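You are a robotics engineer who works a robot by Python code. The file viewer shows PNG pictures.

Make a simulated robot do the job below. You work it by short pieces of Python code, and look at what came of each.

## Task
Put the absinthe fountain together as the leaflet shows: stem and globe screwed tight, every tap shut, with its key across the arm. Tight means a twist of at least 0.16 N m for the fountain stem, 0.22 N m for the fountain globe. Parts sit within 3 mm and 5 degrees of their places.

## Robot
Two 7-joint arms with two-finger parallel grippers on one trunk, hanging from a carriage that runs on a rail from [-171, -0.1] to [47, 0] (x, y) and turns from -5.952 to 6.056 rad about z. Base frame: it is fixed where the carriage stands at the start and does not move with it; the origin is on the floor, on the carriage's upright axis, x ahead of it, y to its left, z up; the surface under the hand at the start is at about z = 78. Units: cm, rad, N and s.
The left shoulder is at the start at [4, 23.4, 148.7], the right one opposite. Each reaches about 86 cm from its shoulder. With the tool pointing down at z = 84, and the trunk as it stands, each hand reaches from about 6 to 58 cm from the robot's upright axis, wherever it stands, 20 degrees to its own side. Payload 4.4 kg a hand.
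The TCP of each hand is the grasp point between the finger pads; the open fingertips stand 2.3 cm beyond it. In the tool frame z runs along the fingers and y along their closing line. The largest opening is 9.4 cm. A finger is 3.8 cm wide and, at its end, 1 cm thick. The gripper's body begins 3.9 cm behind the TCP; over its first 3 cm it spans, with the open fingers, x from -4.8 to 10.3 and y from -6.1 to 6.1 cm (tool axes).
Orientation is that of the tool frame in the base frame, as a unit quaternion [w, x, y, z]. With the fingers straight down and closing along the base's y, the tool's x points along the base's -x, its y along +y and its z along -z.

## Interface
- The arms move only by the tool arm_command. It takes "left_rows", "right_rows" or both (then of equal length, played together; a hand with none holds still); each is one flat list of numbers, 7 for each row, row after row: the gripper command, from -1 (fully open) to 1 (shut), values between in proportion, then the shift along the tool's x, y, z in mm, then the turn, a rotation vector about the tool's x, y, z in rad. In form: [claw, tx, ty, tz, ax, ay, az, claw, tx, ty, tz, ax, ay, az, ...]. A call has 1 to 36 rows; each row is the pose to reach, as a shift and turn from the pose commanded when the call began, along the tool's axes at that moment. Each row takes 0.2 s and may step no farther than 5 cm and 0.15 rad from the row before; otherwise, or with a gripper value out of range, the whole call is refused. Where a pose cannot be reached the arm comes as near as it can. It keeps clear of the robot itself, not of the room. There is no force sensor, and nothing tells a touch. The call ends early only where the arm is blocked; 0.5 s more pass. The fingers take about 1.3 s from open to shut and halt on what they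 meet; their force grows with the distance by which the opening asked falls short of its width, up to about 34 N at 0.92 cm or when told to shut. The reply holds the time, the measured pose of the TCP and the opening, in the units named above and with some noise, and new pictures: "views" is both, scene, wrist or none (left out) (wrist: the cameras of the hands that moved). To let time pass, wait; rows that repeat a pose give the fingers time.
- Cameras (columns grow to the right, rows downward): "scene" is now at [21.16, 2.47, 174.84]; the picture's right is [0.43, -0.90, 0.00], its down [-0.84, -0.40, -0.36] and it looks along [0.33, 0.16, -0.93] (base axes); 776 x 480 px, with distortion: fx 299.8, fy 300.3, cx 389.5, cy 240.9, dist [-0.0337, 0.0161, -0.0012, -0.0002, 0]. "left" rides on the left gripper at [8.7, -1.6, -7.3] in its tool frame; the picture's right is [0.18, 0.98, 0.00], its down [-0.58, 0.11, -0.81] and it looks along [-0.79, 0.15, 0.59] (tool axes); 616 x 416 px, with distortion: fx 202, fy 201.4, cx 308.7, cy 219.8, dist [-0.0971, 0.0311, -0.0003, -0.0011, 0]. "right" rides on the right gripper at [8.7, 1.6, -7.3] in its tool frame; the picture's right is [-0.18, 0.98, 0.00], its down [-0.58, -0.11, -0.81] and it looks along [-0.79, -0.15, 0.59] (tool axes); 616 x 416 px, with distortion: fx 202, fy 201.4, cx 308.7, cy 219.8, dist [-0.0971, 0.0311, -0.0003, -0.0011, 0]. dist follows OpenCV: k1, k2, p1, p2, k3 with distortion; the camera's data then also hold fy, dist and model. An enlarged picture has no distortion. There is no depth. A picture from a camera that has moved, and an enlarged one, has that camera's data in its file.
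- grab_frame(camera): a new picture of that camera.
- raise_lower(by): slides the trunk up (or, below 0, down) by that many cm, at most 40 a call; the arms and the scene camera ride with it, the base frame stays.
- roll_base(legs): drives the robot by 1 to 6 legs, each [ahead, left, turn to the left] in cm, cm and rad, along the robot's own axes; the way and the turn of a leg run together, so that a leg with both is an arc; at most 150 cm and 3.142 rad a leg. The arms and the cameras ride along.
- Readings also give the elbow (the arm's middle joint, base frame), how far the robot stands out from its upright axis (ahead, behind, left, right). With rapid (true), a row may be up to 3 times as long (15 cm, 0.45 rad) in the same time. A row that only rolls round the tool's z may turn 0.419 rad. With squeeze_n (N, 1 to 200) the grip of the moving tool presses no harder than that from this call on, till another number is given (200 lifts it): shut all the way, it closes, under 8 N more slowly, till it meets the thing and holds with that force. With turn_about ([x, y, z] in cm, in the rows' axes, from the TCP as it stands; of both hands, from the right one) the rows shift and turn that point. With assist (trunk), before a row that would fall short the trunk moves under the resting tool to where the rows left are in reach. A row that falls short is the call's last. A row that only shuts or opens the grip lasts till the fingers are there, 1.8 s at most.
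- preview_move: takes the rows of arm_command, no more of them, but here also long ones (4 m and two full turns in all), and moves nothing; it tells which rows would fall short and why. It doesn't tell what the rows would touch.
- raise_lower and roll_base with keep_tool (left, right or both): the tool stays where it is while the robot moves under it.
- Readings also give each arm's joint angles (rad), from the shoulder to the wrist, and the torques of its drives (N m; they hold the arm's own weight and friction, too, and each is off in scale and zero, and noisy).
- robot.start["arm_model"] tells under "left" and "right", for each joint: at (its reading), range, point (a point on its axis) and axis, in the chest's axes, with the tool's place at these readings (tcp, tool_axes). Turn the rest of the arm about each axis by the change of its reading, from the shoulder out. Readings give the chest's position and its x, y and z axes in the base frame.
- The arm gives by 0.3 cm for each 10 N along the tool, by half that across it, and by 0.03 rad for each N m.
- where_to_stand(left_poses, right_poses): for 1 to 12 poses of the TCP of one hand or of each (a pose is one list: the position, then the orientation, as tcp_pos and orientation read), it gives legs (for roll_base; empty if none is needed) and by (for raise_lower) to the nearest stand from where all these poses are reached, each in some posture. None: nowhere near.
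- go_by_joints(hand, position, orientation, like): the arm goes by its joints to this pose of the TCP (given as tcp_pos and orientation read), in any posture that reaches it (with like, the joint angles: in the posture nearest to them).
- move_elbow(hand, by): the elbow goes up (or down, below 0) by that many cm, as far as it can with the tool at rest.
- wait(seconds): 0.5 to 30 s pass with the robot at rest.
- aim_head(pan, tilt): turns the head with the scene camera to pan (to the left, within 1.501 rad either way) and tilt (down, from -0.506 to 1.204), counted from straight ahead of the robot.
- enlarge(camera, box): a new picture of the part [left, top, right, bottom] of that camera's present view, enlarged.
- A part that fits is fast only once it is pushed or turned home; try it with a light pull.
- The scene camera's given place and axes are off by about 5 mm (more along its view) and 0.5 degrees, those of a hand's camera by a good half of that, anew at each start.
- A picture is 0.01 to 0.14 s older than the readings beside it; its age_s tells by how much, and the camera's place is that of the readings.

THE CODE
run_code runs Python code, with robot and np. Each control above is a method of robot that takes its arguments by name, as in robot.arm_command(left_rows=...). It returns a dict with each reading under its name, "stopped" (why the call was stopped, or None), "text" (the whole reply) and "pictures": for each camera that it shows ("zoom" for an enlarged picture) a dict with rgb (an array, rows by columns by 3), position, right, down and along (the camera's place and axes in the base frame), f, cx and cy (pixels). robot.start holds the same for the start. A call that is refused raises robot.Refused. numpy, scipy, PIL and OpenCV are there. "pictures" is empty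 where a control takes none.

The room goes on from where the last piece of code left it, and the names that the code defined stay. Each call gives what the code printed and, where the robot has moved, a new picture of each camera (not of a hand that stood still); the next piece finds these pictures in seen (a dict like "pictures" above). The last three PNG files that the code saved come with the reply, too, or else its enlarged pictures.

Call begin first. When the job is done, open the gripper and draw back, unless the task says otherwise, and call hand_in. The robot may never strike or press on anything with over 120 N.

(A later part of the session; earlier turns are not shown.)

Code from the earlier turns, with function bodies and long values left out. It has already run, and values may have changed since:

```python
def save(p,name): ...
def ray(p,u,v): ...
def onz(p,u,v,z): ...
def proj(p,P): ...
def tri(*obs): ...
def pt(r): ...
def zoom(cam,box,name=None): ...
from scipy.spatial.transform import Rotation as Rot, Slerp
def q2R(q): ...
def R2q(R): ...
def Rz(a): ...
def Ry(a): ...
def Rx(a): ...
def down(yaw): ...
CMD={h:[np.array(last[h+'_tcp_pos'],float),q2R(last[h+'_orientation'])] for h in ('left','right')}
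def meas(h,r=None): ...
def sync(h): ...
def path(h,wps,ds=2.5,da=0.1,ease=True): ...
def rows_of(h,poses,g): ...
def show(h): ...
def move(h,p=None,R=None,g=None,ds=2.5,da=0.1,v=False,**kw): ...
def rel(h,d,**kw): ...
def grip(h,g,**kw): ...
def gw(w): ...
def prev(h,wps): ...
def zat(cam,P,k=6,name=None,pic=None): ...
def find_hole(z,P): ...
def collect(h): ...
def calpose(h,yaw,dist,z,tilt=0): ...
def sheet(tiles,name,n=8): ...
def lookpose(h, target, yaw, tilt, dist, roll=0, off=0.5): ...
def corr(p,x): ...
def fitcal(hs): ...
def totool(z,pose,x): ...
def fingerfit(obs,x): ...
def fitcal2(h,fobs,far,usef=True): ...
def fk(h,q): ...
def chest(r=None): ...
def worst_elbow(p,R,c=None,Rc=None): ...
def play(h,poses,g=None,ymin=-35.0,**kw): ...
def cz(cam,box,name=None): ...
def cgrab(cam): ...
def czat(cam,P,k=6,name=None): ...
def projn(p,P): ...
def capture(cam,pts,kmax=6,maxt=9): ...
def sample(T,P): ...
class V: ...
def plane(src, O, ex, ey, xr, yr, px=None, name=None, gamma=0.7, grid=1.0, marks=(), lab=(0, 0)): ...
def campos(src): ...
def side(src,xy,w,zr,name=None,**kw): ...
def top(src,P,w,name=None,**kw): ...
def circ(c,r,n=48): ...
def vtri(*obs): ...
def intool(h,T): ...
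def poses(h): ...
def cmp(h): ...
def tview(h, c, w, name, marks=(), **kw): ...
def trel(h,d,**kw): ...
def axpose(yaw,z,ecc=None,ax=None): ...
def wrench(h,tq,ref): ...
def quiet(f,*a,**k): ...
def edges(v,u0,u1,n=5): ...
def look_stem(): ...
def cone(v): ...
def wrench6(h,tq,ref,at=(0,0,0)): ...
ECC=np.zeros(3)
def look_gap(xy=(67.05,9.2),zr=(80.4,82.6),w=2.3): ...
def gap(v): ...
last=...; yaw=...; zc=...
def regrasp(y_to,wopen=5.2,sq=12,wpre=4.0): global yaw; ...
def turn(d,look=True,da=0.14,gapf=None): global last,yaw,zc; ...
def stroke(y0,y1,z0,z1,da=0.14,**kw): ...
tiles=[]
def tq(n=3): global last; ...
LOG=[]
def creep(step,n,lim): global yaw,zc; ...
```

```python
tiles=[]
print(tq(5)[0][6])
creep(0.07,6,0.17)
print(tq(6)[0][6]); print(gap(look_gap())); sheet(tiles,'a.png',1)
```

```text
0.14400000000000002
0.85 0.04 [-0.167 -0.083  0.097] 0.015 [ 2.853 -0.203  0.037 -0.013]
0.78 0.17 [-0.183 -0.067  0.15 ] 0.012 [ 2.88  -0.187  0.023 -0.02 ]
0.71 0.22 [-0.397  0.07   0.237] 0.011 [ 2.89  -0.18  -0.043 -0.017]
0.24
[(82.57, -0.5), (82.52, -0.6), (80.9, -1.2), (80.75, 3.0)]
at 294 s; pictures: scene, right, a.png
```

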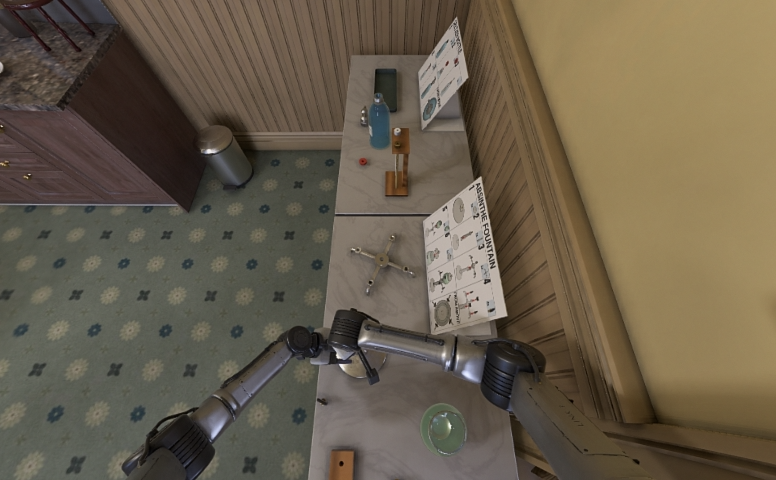

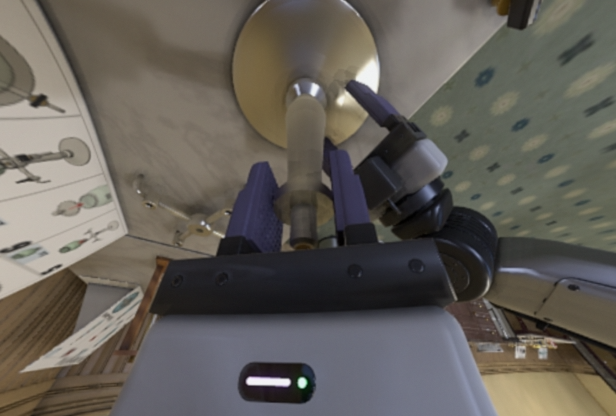

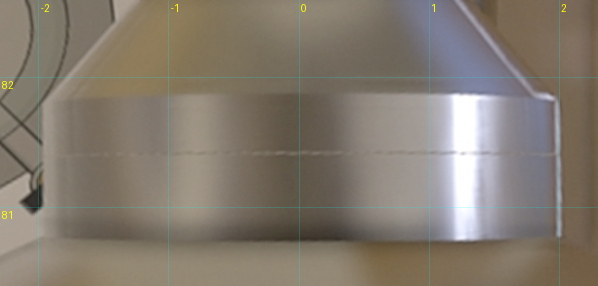

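```python
grip('right',gw(6)); print(tq(4)[0]); rel('right',(0,0,12),ds=1.5)
rel('left',(0,0,2),ds=0.7); move('left',(66.9,24,89)); move('left',(66,35,97))
move('right',(72,8,110),down(0.37),v=True)
r=robot.where_to_stand(right_poses=[[96.9,3.3,82.0]+R2q(down(0.37)),[96.9,3.3,100]+R2q(down(0.37)),[67,9.1,104]+R2q(down(0))]); print(r['text'])
```

```text
[13.245 -7.945  5.74   8.08   0.028  0.145 -0.103]
right p [ 71.98   8.1  109.97] err [-0.02  0.1  -0.03] rerr [0.004 0.003 0.004] w 6.02 
   q [0.7, 0.065, -1.223, 1.663, 0.7, -1.812, 0.956] elb [62.28, -22.69, 120.39] 
   tq [15.43, -6.59, 6.36, 8.26, 0.13, 0.08, -0.17] out [43.9, 9.4, 61.3, 30.4] chest [33.27, 0.04, 148.73]
legs: [[8.17, -0.07, 0.0], [0.0, 0.0, 0.262]]
by: -30.0
at 307 s; pictures: scene, right, left
```

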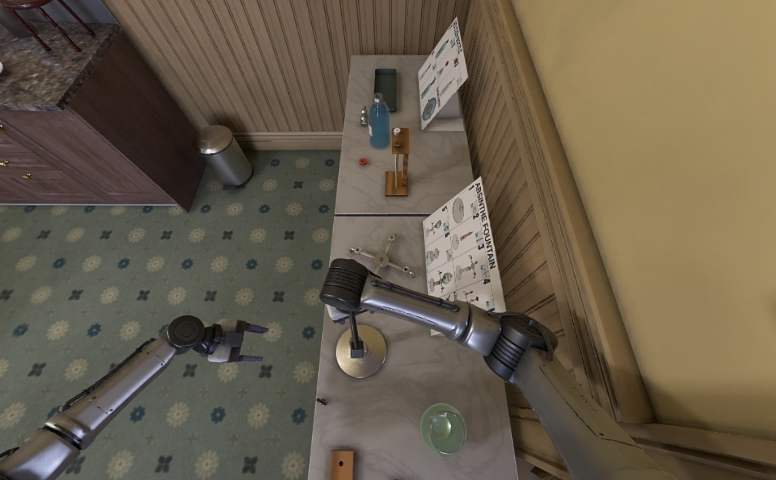

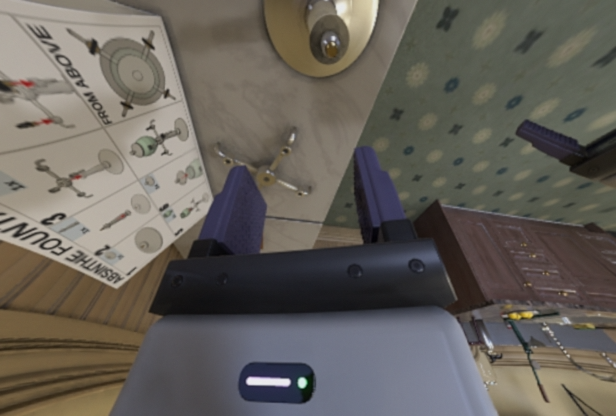

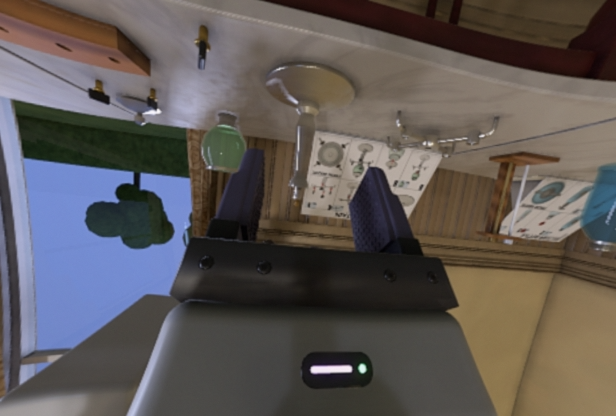

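```python
last=robot.roll_base(legs=[[12.5,0,0],[0,0,0.5]]); print(last['stopped'],last['robot x, y, heading']); sync('left'); sync('right')
last=robot.raise_lower(by=-2,keep_tool='both'); sync('left'); sync('right'); show('right'); show('left')
prev('right',[((94,4,104),down(0.37)),((96.9,3.3,92),None),((96.9,3.3,81.5),None)])
p,R=lookpose('left',(96.9,3.3,80.5),-0.75,-0.9,36); print(p); prev('left',[(p,R)])
```

```text
None [45.46, 0.01, 0.504]
right p [ 75.66  25.84 109.95] err [0. 0. 0.] rerr [0. 0. 0.] w 6.02 
   q [0.719, 0.059, -1.204, 1.698, 0.723, -1.859, 0.974] elb [82.36, -5.24, 118.98] 
   tq [15.25, -7.21, 6.18, 7.19, 0.0, 0.18, -0.17] out [44.0, 9.4, 62.3, 30.4] chest [45.46, 0.11, 146.65]
left p [57.51 46.52 96.88] err [0. 0. 0.] rerr [0. 0. 0.] w 6.0 
   q [0.003, 1.023, -0.621, 1.607, 1.831, -0.969, -1.7] elb [24.97, 51.0, 125.24] 
   tq [6.46, 13.47, 7.09, 3.68, 0.61, -0.19, -0.04] out [44.0, 9.4, 62.3, 30.4] chest [45.46, 0.11, 146.65]
every row is in reach
[78.701 18.559 91.345]
every row is in reach
at 310 s; pictures: scene, right, left
```

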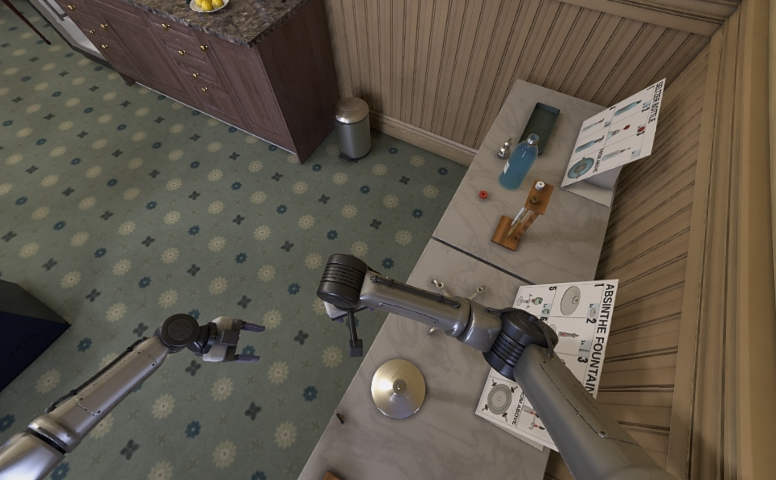

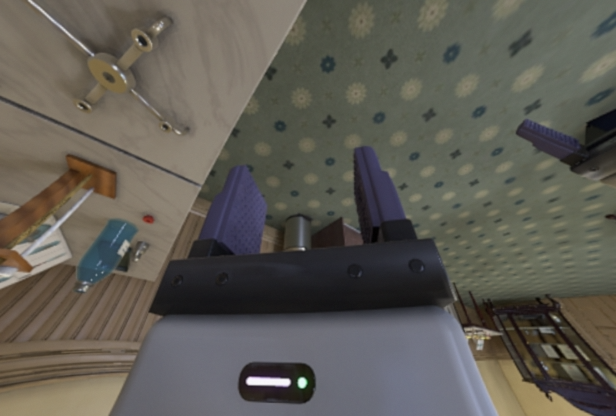

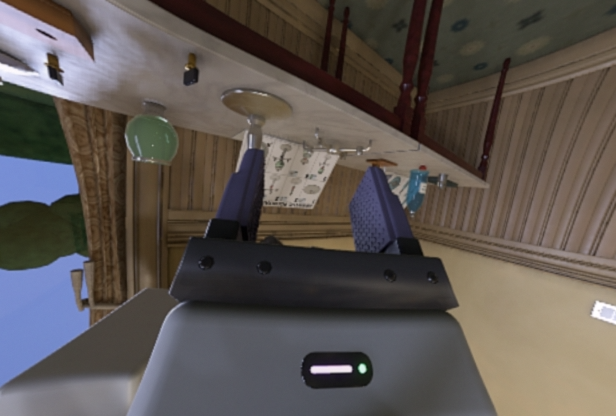

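```python
move('right',(92,5,106),down(0.37),v=True); move('right',(96.9,3.3,93),v=True)
p,R=lookpose('left',(96.9,3.3,80.5),-1.05,-0.85,40,off=0.25); print(p); prev('left',[(p,R)])
move('left',p,R,g=-1,v=True); last=robot.wait(seconds=0.5)
vx1=side('left',(96.9,3.3),12.5,(76,85),'a.png',px=50)
vx2=top('right',(96.9,3.3,81.5),12,'b.png')
vx3=side('left',(96.9,3.3),3.5,(78,83),'c.png')
```

```text
right p [ 92.     5.   106.01] err [0.   0.   0.01] rerr [-0.     0.002  0.002] w 6.02 
   q [0.632, 0.667, -1.059, 1.883, 0.866, -1.627, 1.136] elb [87.69, -27.46, 122.55] 
   tq [15.02, 3.17, 7.55, 6.85, -0.01, 0.04, -0.05] out [48.5, 9.4, 62.3, 52.4] chest [45.28, 0.08, 146.68]
right p [96.85  3.17 92.84] err [-0.05 -0.13 -0.16] rerr [-0.     0.002  0.002] w 6.02 
   q [0.571, 0.588, -1.11, 1.445, 0.799, -1.306, 0.899] elb [85.93, -25.32, 119.94] 
   tq [14.63, 3.25, 6.54, 6.71, -0.08, 0.14, -0.13] out [52.0, 9.4, 62.3, 50.2] chest [45.27, 0.08, 146.64]
[80.061 26.375 83.91 ]
every row is in reach
left p [80.04 26.41 84.01] err [-0.021  0.035  0.1  ] rerr [ 0.003 -0.002  0.   ] w 9.37 
   q [0.347, 0.255, -0.826, 0.955, 1.508, -0.857, -1.66] elb [46.69, 35.91, 113.04] 
   tq [12.36, 0.47, 3.82, 5.42, 0.49, 0.01, 0.03] out [52.0, 9.4, 39.0, 50.2] chest [45.27, 0.08, 146.64]
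side: cam [73.058 35.007 82.386] ex [-0.799 -0.601  0.   ] px 50
top: cam [ 88.318   1.871 100.012] px 33.33
side: cam [73.058 35.007 82.386] ex [-0.799 -0.601  0.   ] px 128.57
at 319 s; pictures: scene, right, left, a.png, b.png, c.png
```

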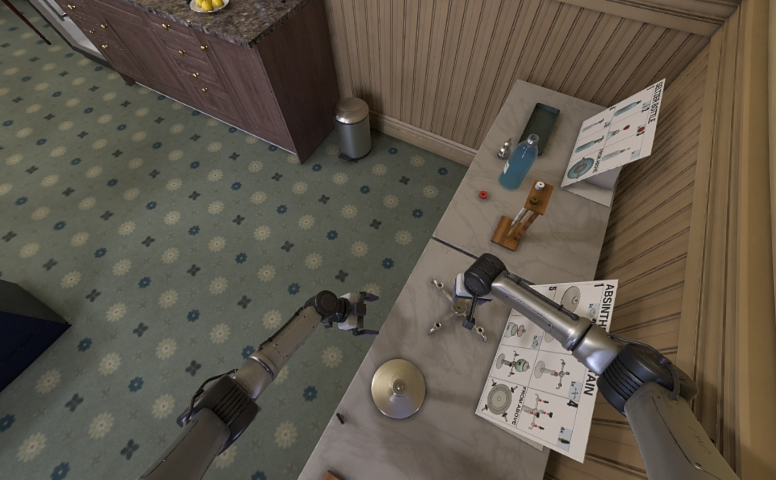

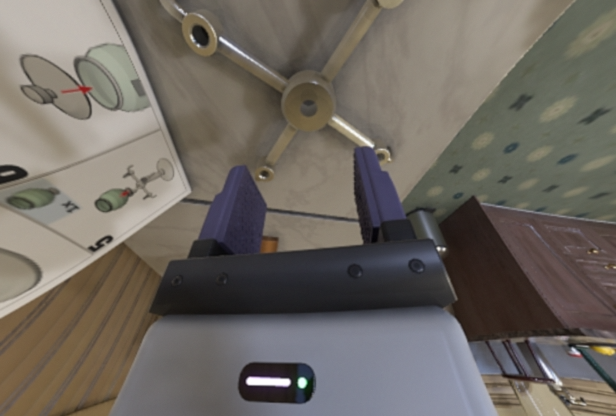

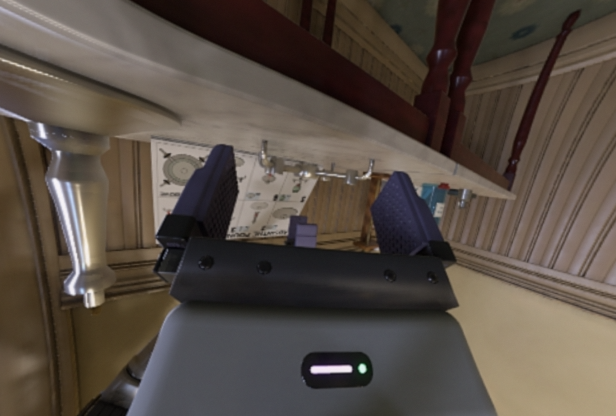

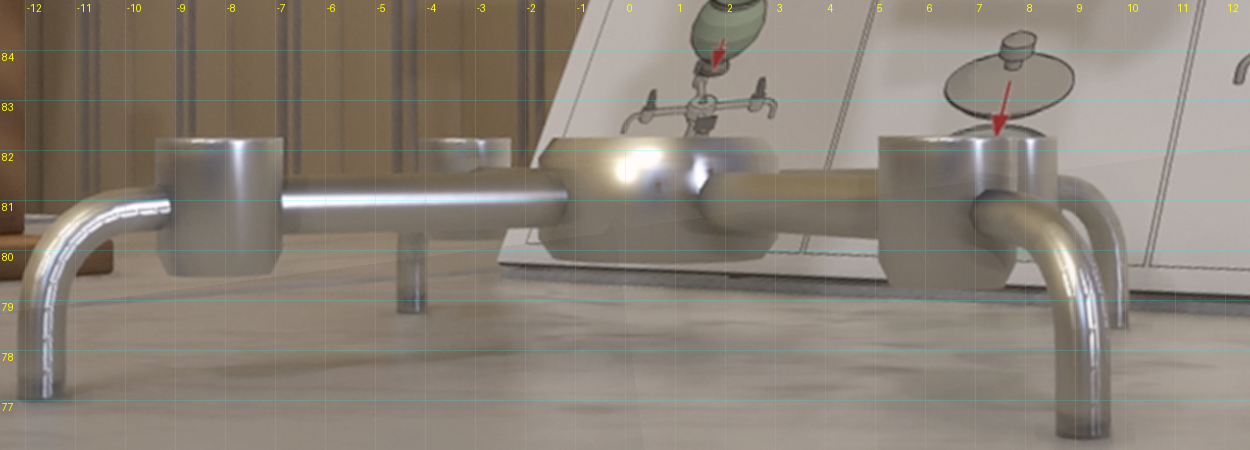

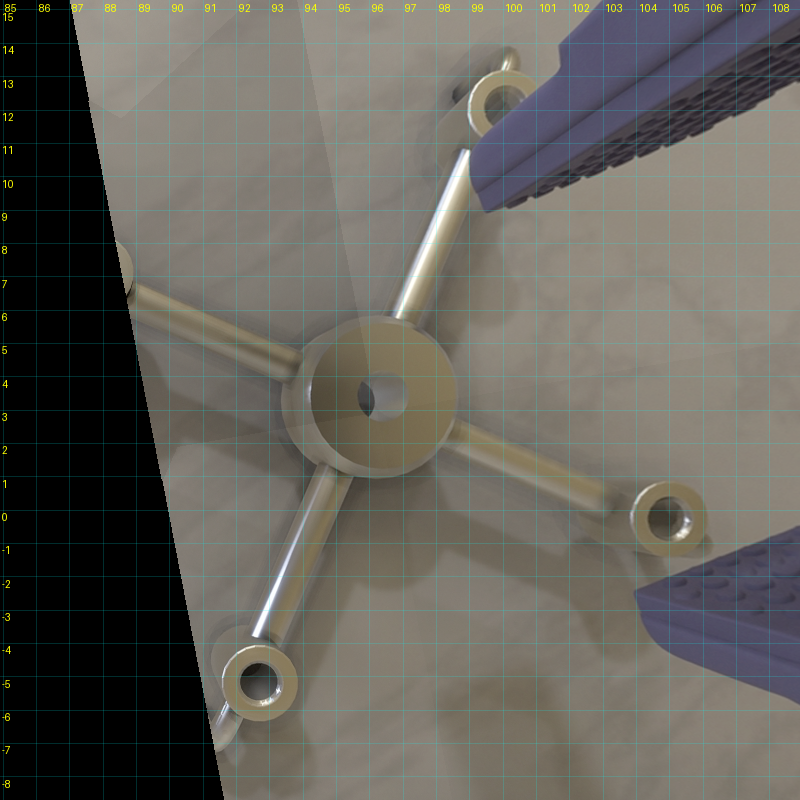

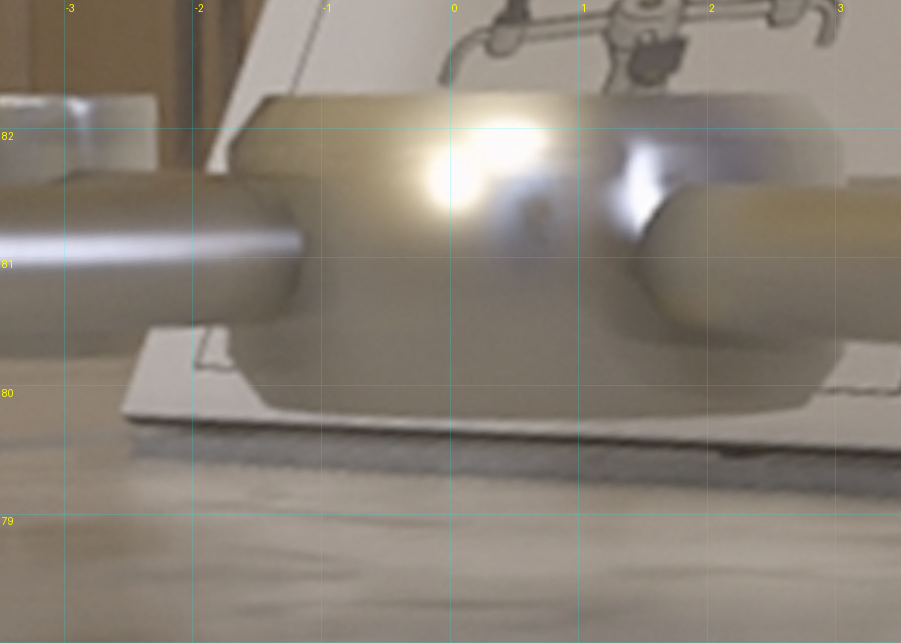

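```python
move('right',(96.12,3.45,87),down(0.38),g=gw(7.5)); move('right',(96.12,3.45,82.15),ds=1.0); last=robot.wait(seconds=0.5); show('right')
v=tview('right',(0,0,-0.1),4.5,'a.png',marks=[circ((0,0,-0.1),2.1),circ((0,0,-0.1),0.72,24)])
vx3=side('left',(96.1,3.4),6,(78,86),'b.png')
```

```text
right p [96.31  3.39 82.04] err [ 0.19 -0.06 -0.11] rerr [-0.001  0.004  0.002] w 7.52 
   q [0.531, 0.414, -1.157, 1.03, 0.775, -1.045, 0.756] elb [83.07, -20.08, 116.71] 
   tq [15.36, 2.43, 5.58, 6.16, 0.05, 0.11, -0.12] out [51.7, 9.4, 39.1, 44.0] chest [45.37, -0.11, 146.49]
side: cam [73.048 35.017 82.386] ex [-0.808 -0.589  0.   ] px 75.0
at 324 s; pictures: scene, right, a.png, b.png
```

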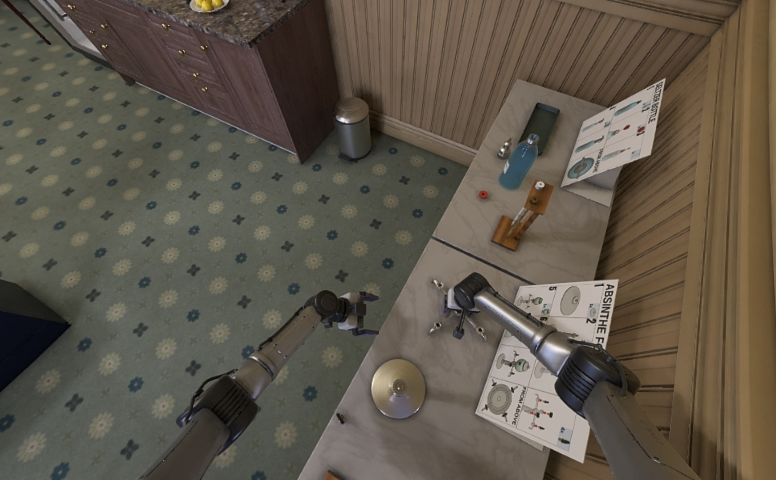

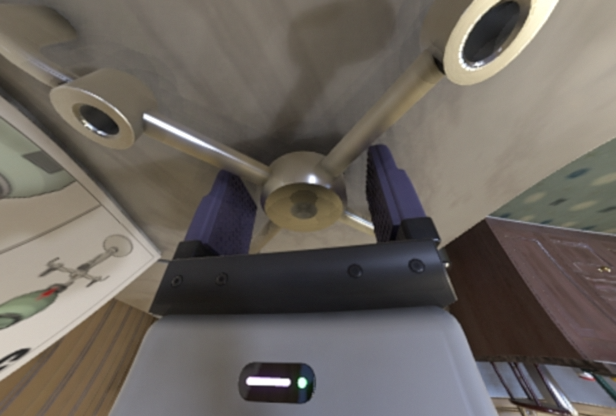

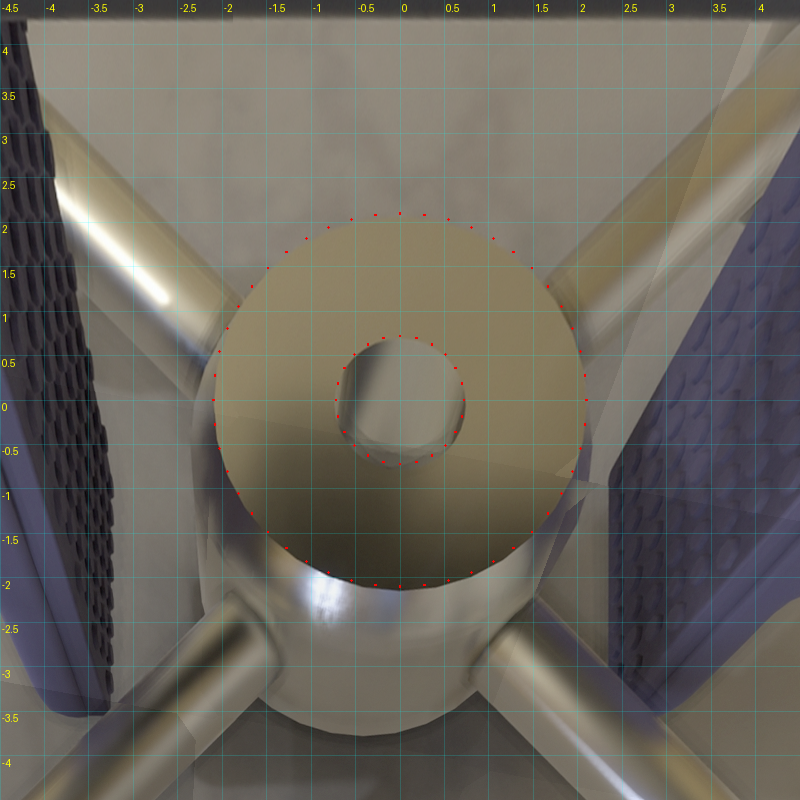

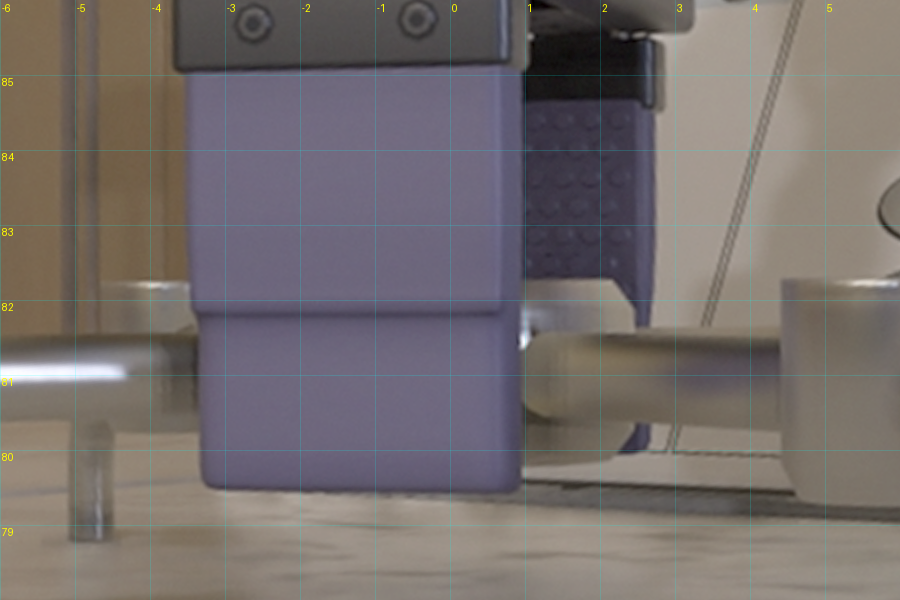

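```python
grip('right',gw(6.2)); grip('right',1,squeeze_n=20); last=robot.wait(seconds=0.5); show('right')
rel('right',(0,0,2),ds=0.7); last=robot.wait(seconds=0.5)
vx3=side('left',(96.1,3.4),12.5,(77,87),'b.png',px=40)
v=tview('right',(0,0,-0.1),4.5,'a.png',marks=[circ((0,0,-0.1),2.1),circ((0,0,-0.1),0.72,24)])
move('right',(94,6,106),ds=2,v=True)
p,R=lookpose('left',(67,9.1,97),-np.pi/2-0.18,-1.0,34,off=0.5); print(p); prev('left',[((74,34,94),None),(p,R)])
```

```text
right p [96.29  3.39 82.04] err [ 0.17 -0.06 -0.11] rerr [-0.001  0.004  0.002] w 5.29 
   q [0.531, 0.414, -1.157, 1.03, 0.773, -1.045, 0.757] elb [82.89, -19.96, 116.88] 
   tq [15.26, 2.4, 5.42, 6.4, -0.01, 0.12, -0.14] out [51.7, 9.4, 39.1, 44.1] chest [45.37, -0.11, 146.49]
side: cam [73.028 35.007 82.386] ex [-0.808 -0.59   0.   ] px 40
right p [ 94.03   5.91 105.89] err [ 0.03 -0.09 -0.11] rerr [-0.001  0.004  0.002] w 5.29 
   q [0.67, 0.644, -1.065, 1.806, 0.883, -1.613, 1.086] elb [88.5, -26.44, 123.07] 
   tq [17.35, 2.45, 8.72, 6.88, 0.07, 0.11, -0.16] out [50.8, 9.4, 39.0, 51.8] chest [45.48, 0.06, 146.68]
[ 70.     31.635 105.143]
every row is in reach
at 331 s; pictures: scene, right, b.png, a.png
```

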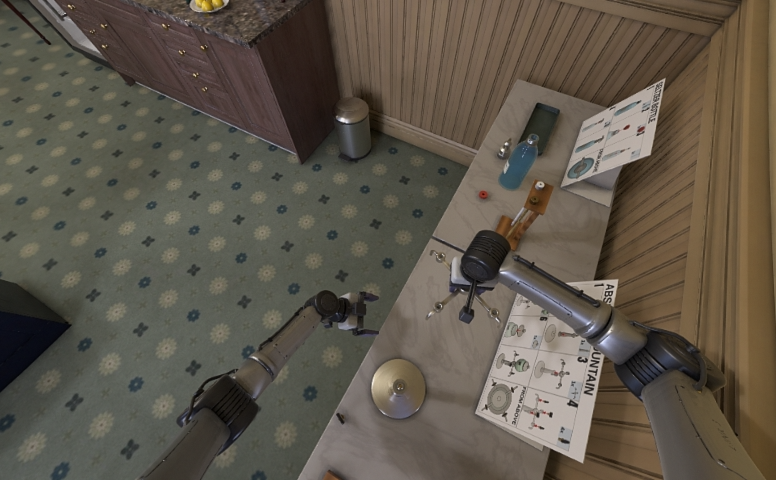

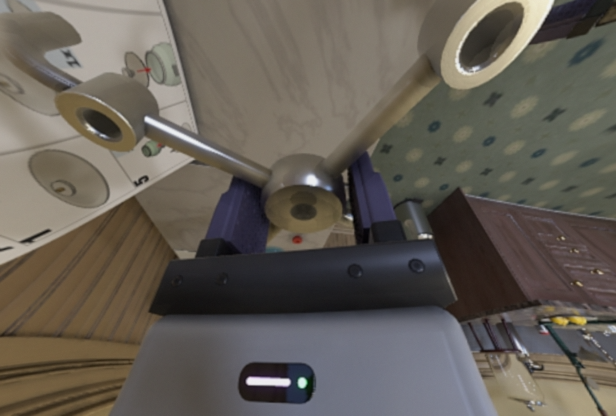

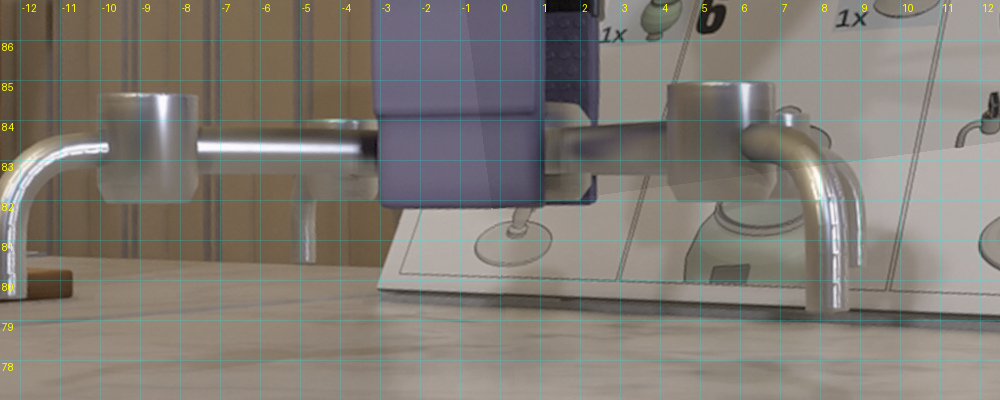

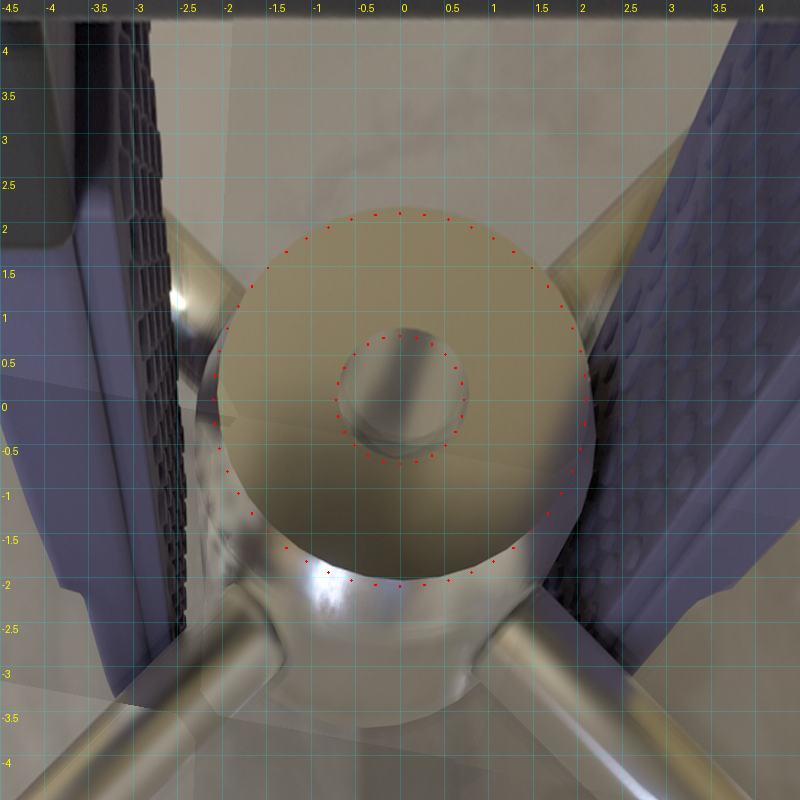

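```python
move('left',(74,34,94)); move('left',p+np.array([0,0,-1.5]),R)
prev('right',[((80,10,106),down(0.2)),((67,9.1,106),down(0)),((67,9.1,97.5),down(0))])
move('right',(80,10,106),down(0.2),ds=2); move('right',(67,9.1,106),down(0),ds=2,v=True); move('right',(67,9.1,102.3),ds=1); last=robot.wait(seconds=0.5); show('right')
vs=side('left',(67,9.1),4,(93,102),'a.png')
vr=side('right',(67,9.1),4,(86,103),'b.png')
```

```text
every row is in reach
right p [ 67.03   8.93 106.07] err [ 0.03 -0.17  0.07] rerr [-0.002 -0.002  0.006] w 5.29 
   q [0.461, 0.377, -1.361, 2.206, 0.559, -1.885, 2.037] elb [79.91, -20.5, 114.73] 
   tq [9.18, -3.44, 5.57, 8.96, 0.13, 0.12, -0.18] out [51.5, 9.4, 52.9, 41.3] chest [45.49, 0.07, 146.68]
right p [ 67.1    9.02 102.5 ] err [ 0.1  -0.08  0.2 ] rerr [-0.002 -0.002  0.006] w 5.25 
   q [0.442, 0.391, -1.401, 2.122, 0.513, -1.782, 2.009] elb [79.55, -20.91, 114.31] 
   tq [9.06, -2.93, 5.36, 9.36, 0.08, 0.15, -0.11] out [51.5, 9.4, 52.9, 41.3] chest [45.49, 0.06, 146.65]
side: cam [ 70.088  42.479 100.456] ex [-0.996  0.092  0.   ] px 88.89
side: cam [ 58.663  10.69  109.432] ex [-0.187 -0.982  0.   ] px 47.06
at 342 s; pictures: scene, right, left, a.png, b.png
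```

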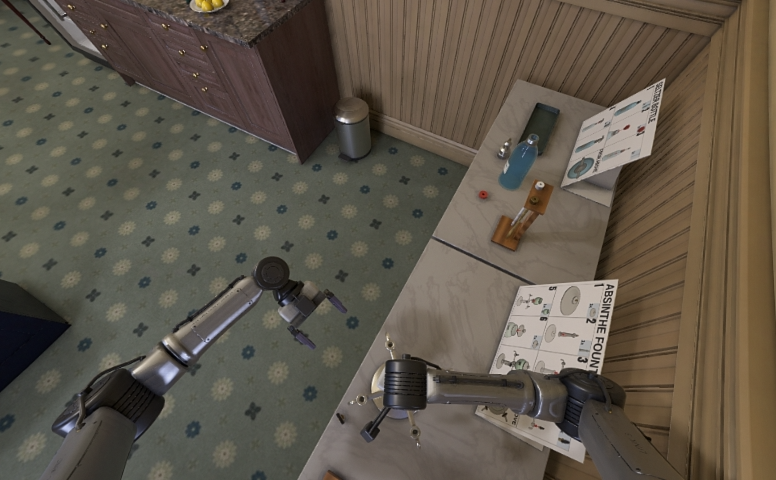

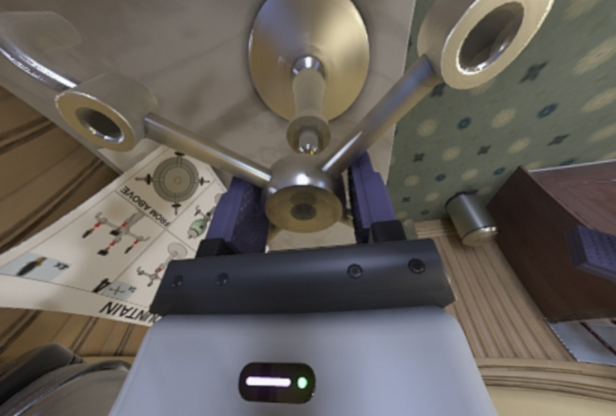

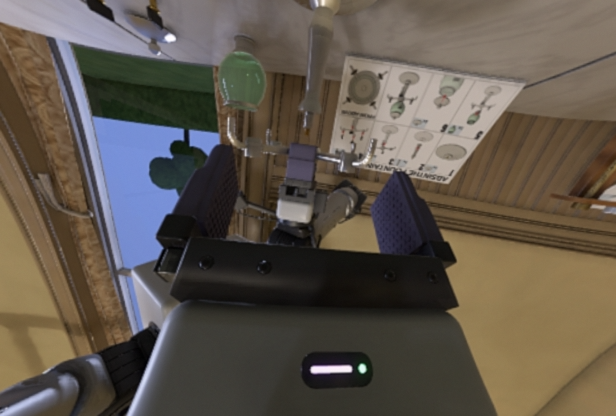

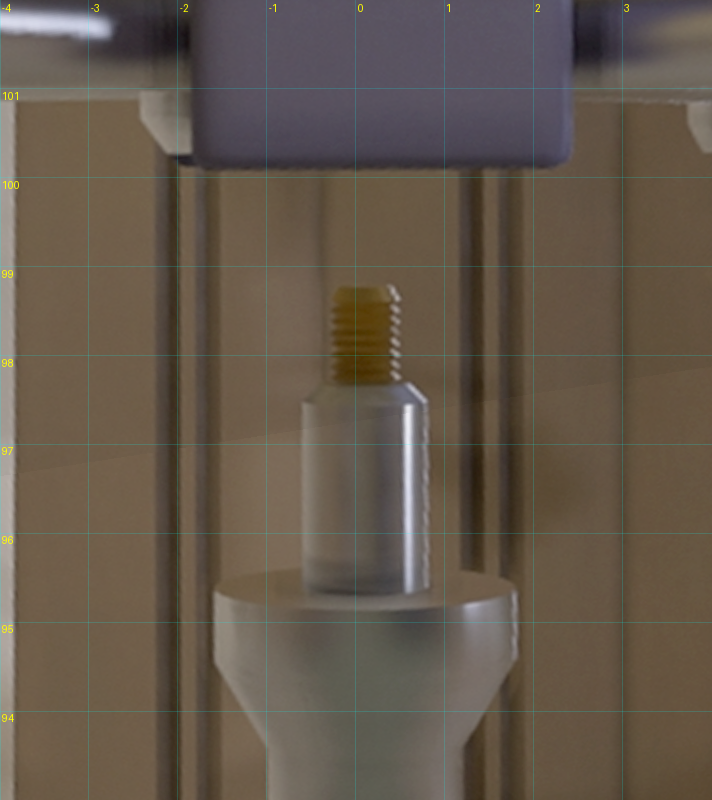

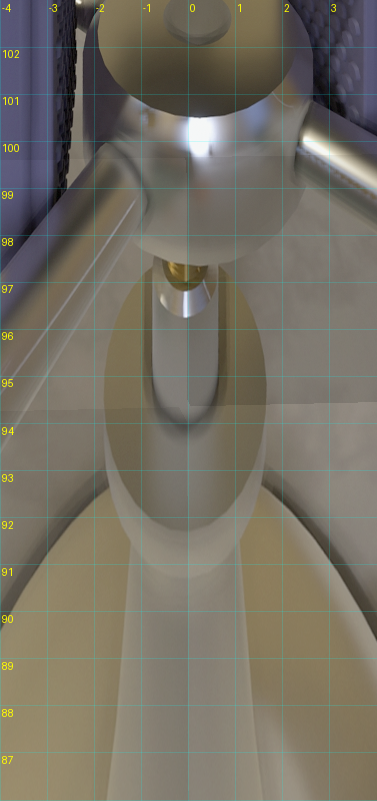

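```python
HX=np.array([66.85,9.40])
move('right',(*HX,102.0)); move('right',(*HX,100.4),ds=0.5); last=robot.wait(seconds=0.5); show('right'); TQ0=last['right_joint torques']
vs=side('left',(67,9.1),4,(94,100),'a.png')
vr=side('right',(67,9.1),3,(90,102),'b.png')
```

```text
right p [ 66.86   9.25 100.37] err [ 0.01 -0.15 -0.03] rerr [-0.002 -0.002  0.006] w 5.25 
   q [0.426, 0.387, -1.412, 2.066, 0.487, -1.733, 1.99] elb [79.06, -21.26, 114.18] 
   tq [9.31, -3.12, 5.3, 9.48, 0.07, 0.2, -0.06] out [51.5, 9.4, 52.9, 41.1] chest [45.49, 0.06, 146.65]
side: cam [ 70.088  42.469 100.456] ex [-0.996  0.092  0.   ] px 112.5
side: cam [ 58.512  10.85  107.462] ex [-0.202 -0.979  0.   ] px 66.67
at 345 s; pictures: scene, right, a.png, b.png
```

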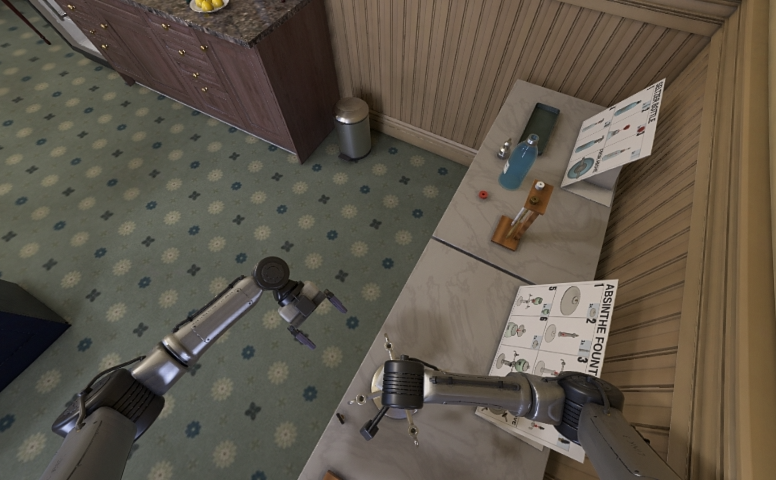

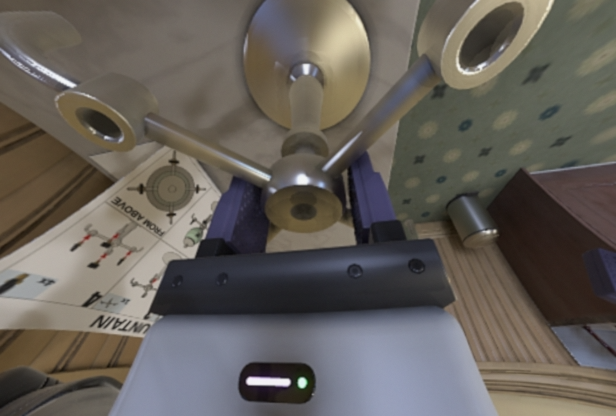

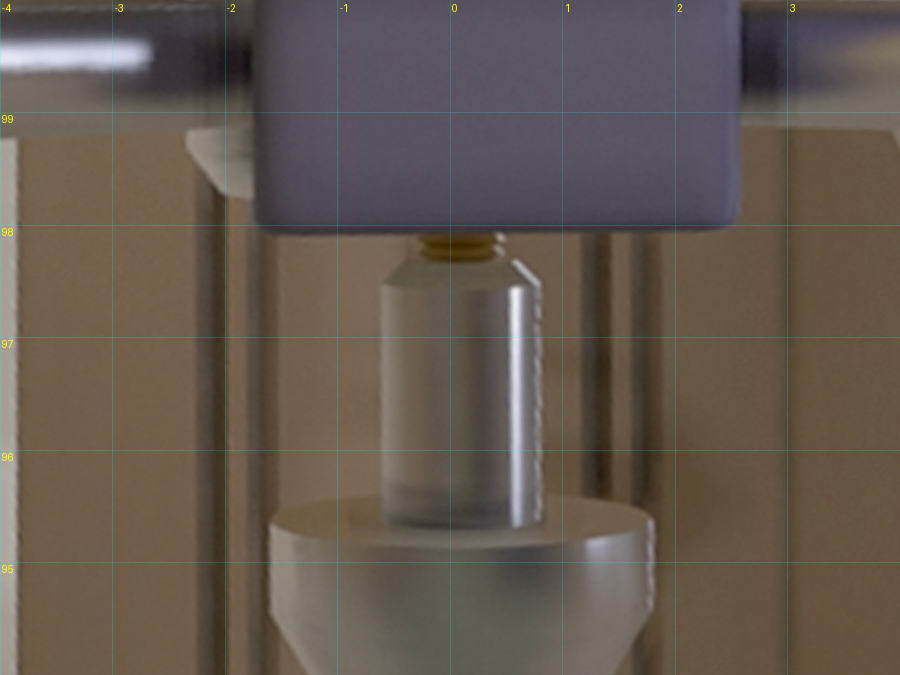

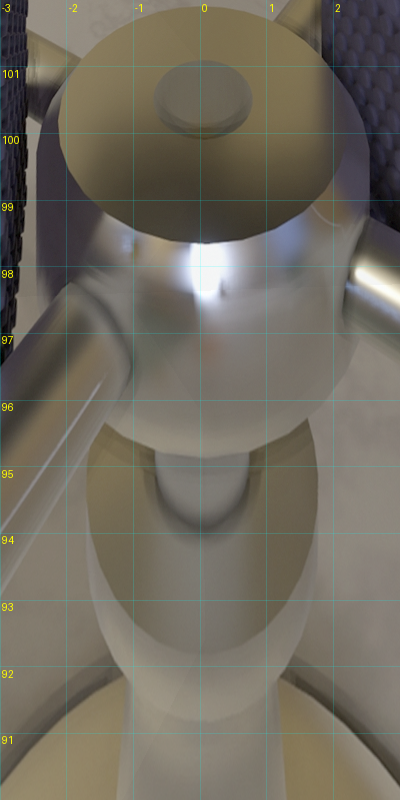

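```python
for z in (99.8,99.5,99.1,98.6,98.1,97.7,97.5,97.35):
    move('right',(HX[0]-0.02,HX[1],z),ds=0.4); last=robot.wait(seconds=0.5)
    F=wrench6('right',last['right_joint torques'],TQ0,(0,0,1)); e=meas('right')[0]-CMD['right'][0]; print(z,e,last['right_joint torques'],F)
    if F[2]>9 or e[2]>0.35: break
vs=side('left',(67,9.1),4,(93,100),'a.png')
v=tview('right',(0,0,-0.1),3,'b.png')
```

```text
99.8 [ 0.07 -0.08  0.03] [8.91, -3.02, 4.88, 9.27, 0.08, 0.1, -0.06] [-0.     0.551  0.784]
99.5 [ 0.13 -0.2   0.15] [9.21, -2.71, 5.3, 9.63, 0.09, 0.18, -0.14] [ 0.025  0.234 -0.175]
99.1 [ 0.06 -0.15  0.31] [9.17, -2.6, 5.05, 9.52, 0.11, 0.12, -0.12] [0.039 0.594 0.136]
98.6 [ 0.26 -0.05  0.  ] [9.04, -2.98, 5.33, 9.46, 0.07, 0.12, -0.08] [-0.13   0.427 -0.072]
98.1 [ 0.03 -0.07  0.1 ] [9.11, -2.73, 4.91, 9.24, 0.01, 0.17, -0.18] [-0.23   0.094  1.196]
97.7 [ 0.06 -0.09  0.05] [8.82, -3.1, 4.93, 9.31, 0.08, 0.07, -0.05] [-0.019  0.696  0.491]
97.5 [-0.04 -0.03  0.1 ] [8.64, -3.1, 4.83, 9.5, 0.09, 0.16, -0.08] [0.283 0.313 0.615]
97.35 [-0.04 -0.03  0.24] [7.93, -2.27, 4.8, 8.22, -0.1, 0.24, -0.07] [-0.519 -0.506  4.904]
side: cam [ 70.098  42.469 100.436] ex [-0.996  0.092  0.   ] px 112.5
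at 354 s; pictures: scene, right, a.png, b.png
```

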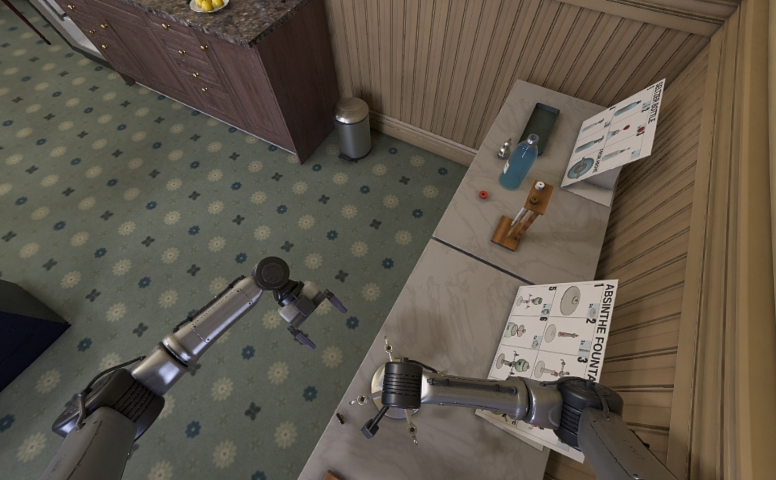

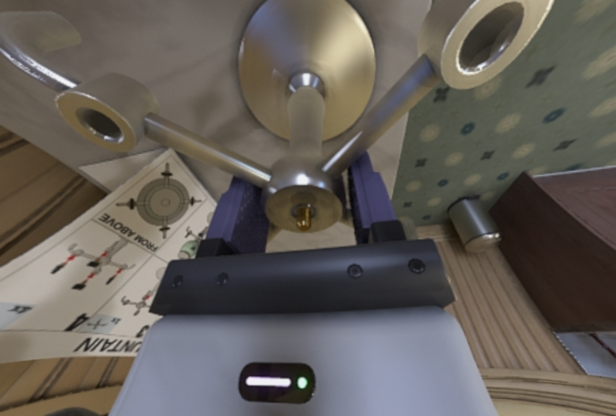

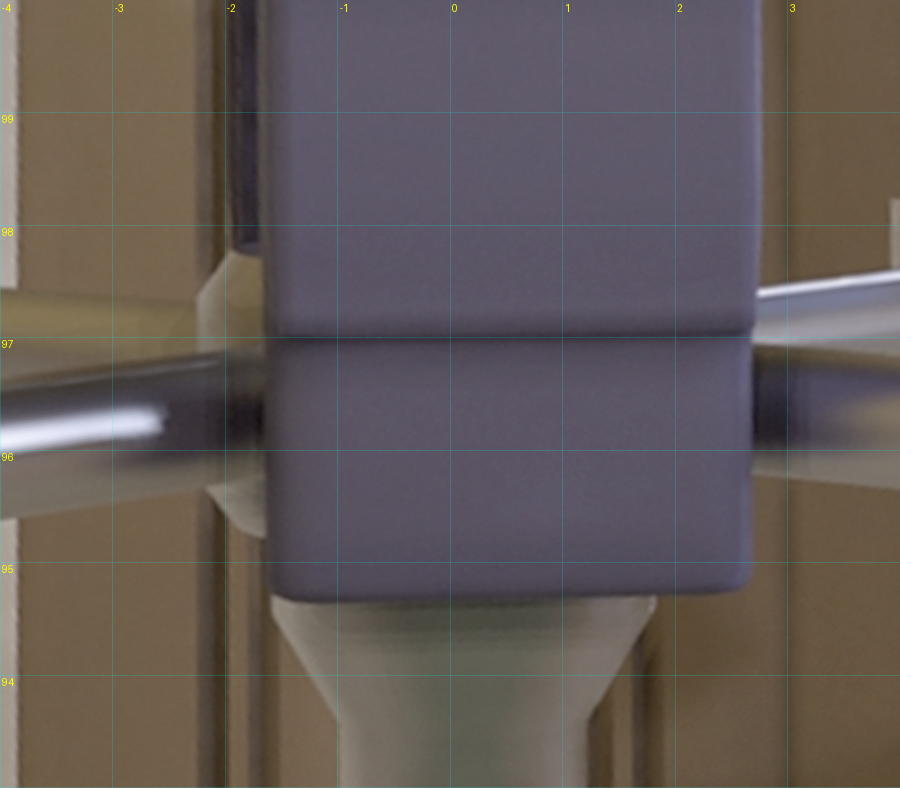

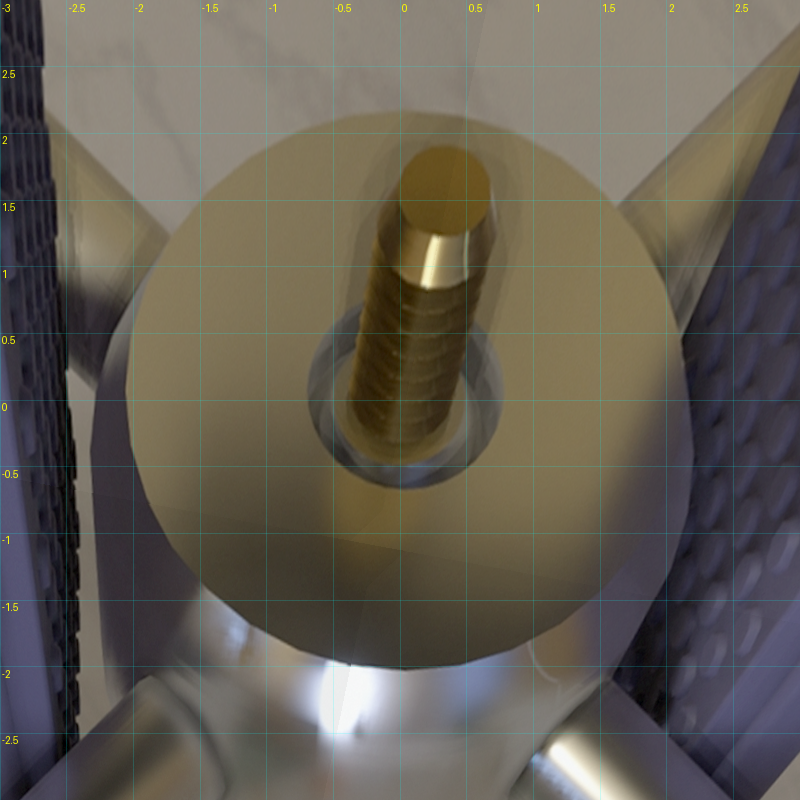

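```python
move('right',(HX[0]-0.02,HX[1],97.15)); last=robot.wait(seconds=0.5); print(wrench6('right',last['right_joint torques'],TQ0,(0,0,1)),meas('right')[0])
move('right',(HX[0]-0.02,HX[1],97.45)); grip('right',gw(7.5)); move('right',(*HX,104),ds=1.2); move('right',(*HX,112)); last=robot.wait(seconds=0.5); show('right')
vs=side('left',(66.9,9.2),4,(93,100),'a.png')
vt=top('right',(66.9,9.2,97.75),10,'b.png')
```

```text
[-0.516 -1.254  8.908] [66.79  9.38 97.59]
right p [ 66.82   9.36 111.9 ] err [-0.03 -0.04 -0.1 ] rerr [-0.002  0.    -0.004] w 7.46 
   q [0.695, 0.353, -1.47, 2.32, 0.789, -1.923, 2.285] elb [85.36, -15.83, 119.23] 
   tq [10.47, -2.81, 5.89, 6.99, 0.01, 0.16, -0.12] out [51.5, 9.4, 53.0, 40.4] chest [45.33, -0.01, 146.51]
side: cam [ 70.098  42.478 100.456] ex [-0.995  0.096  0.   ] px 112.5
top: cam [ 58.613  11.017 118.921] px 40.0
at 360 s; pictures: scene, right, a.png, b.png
```

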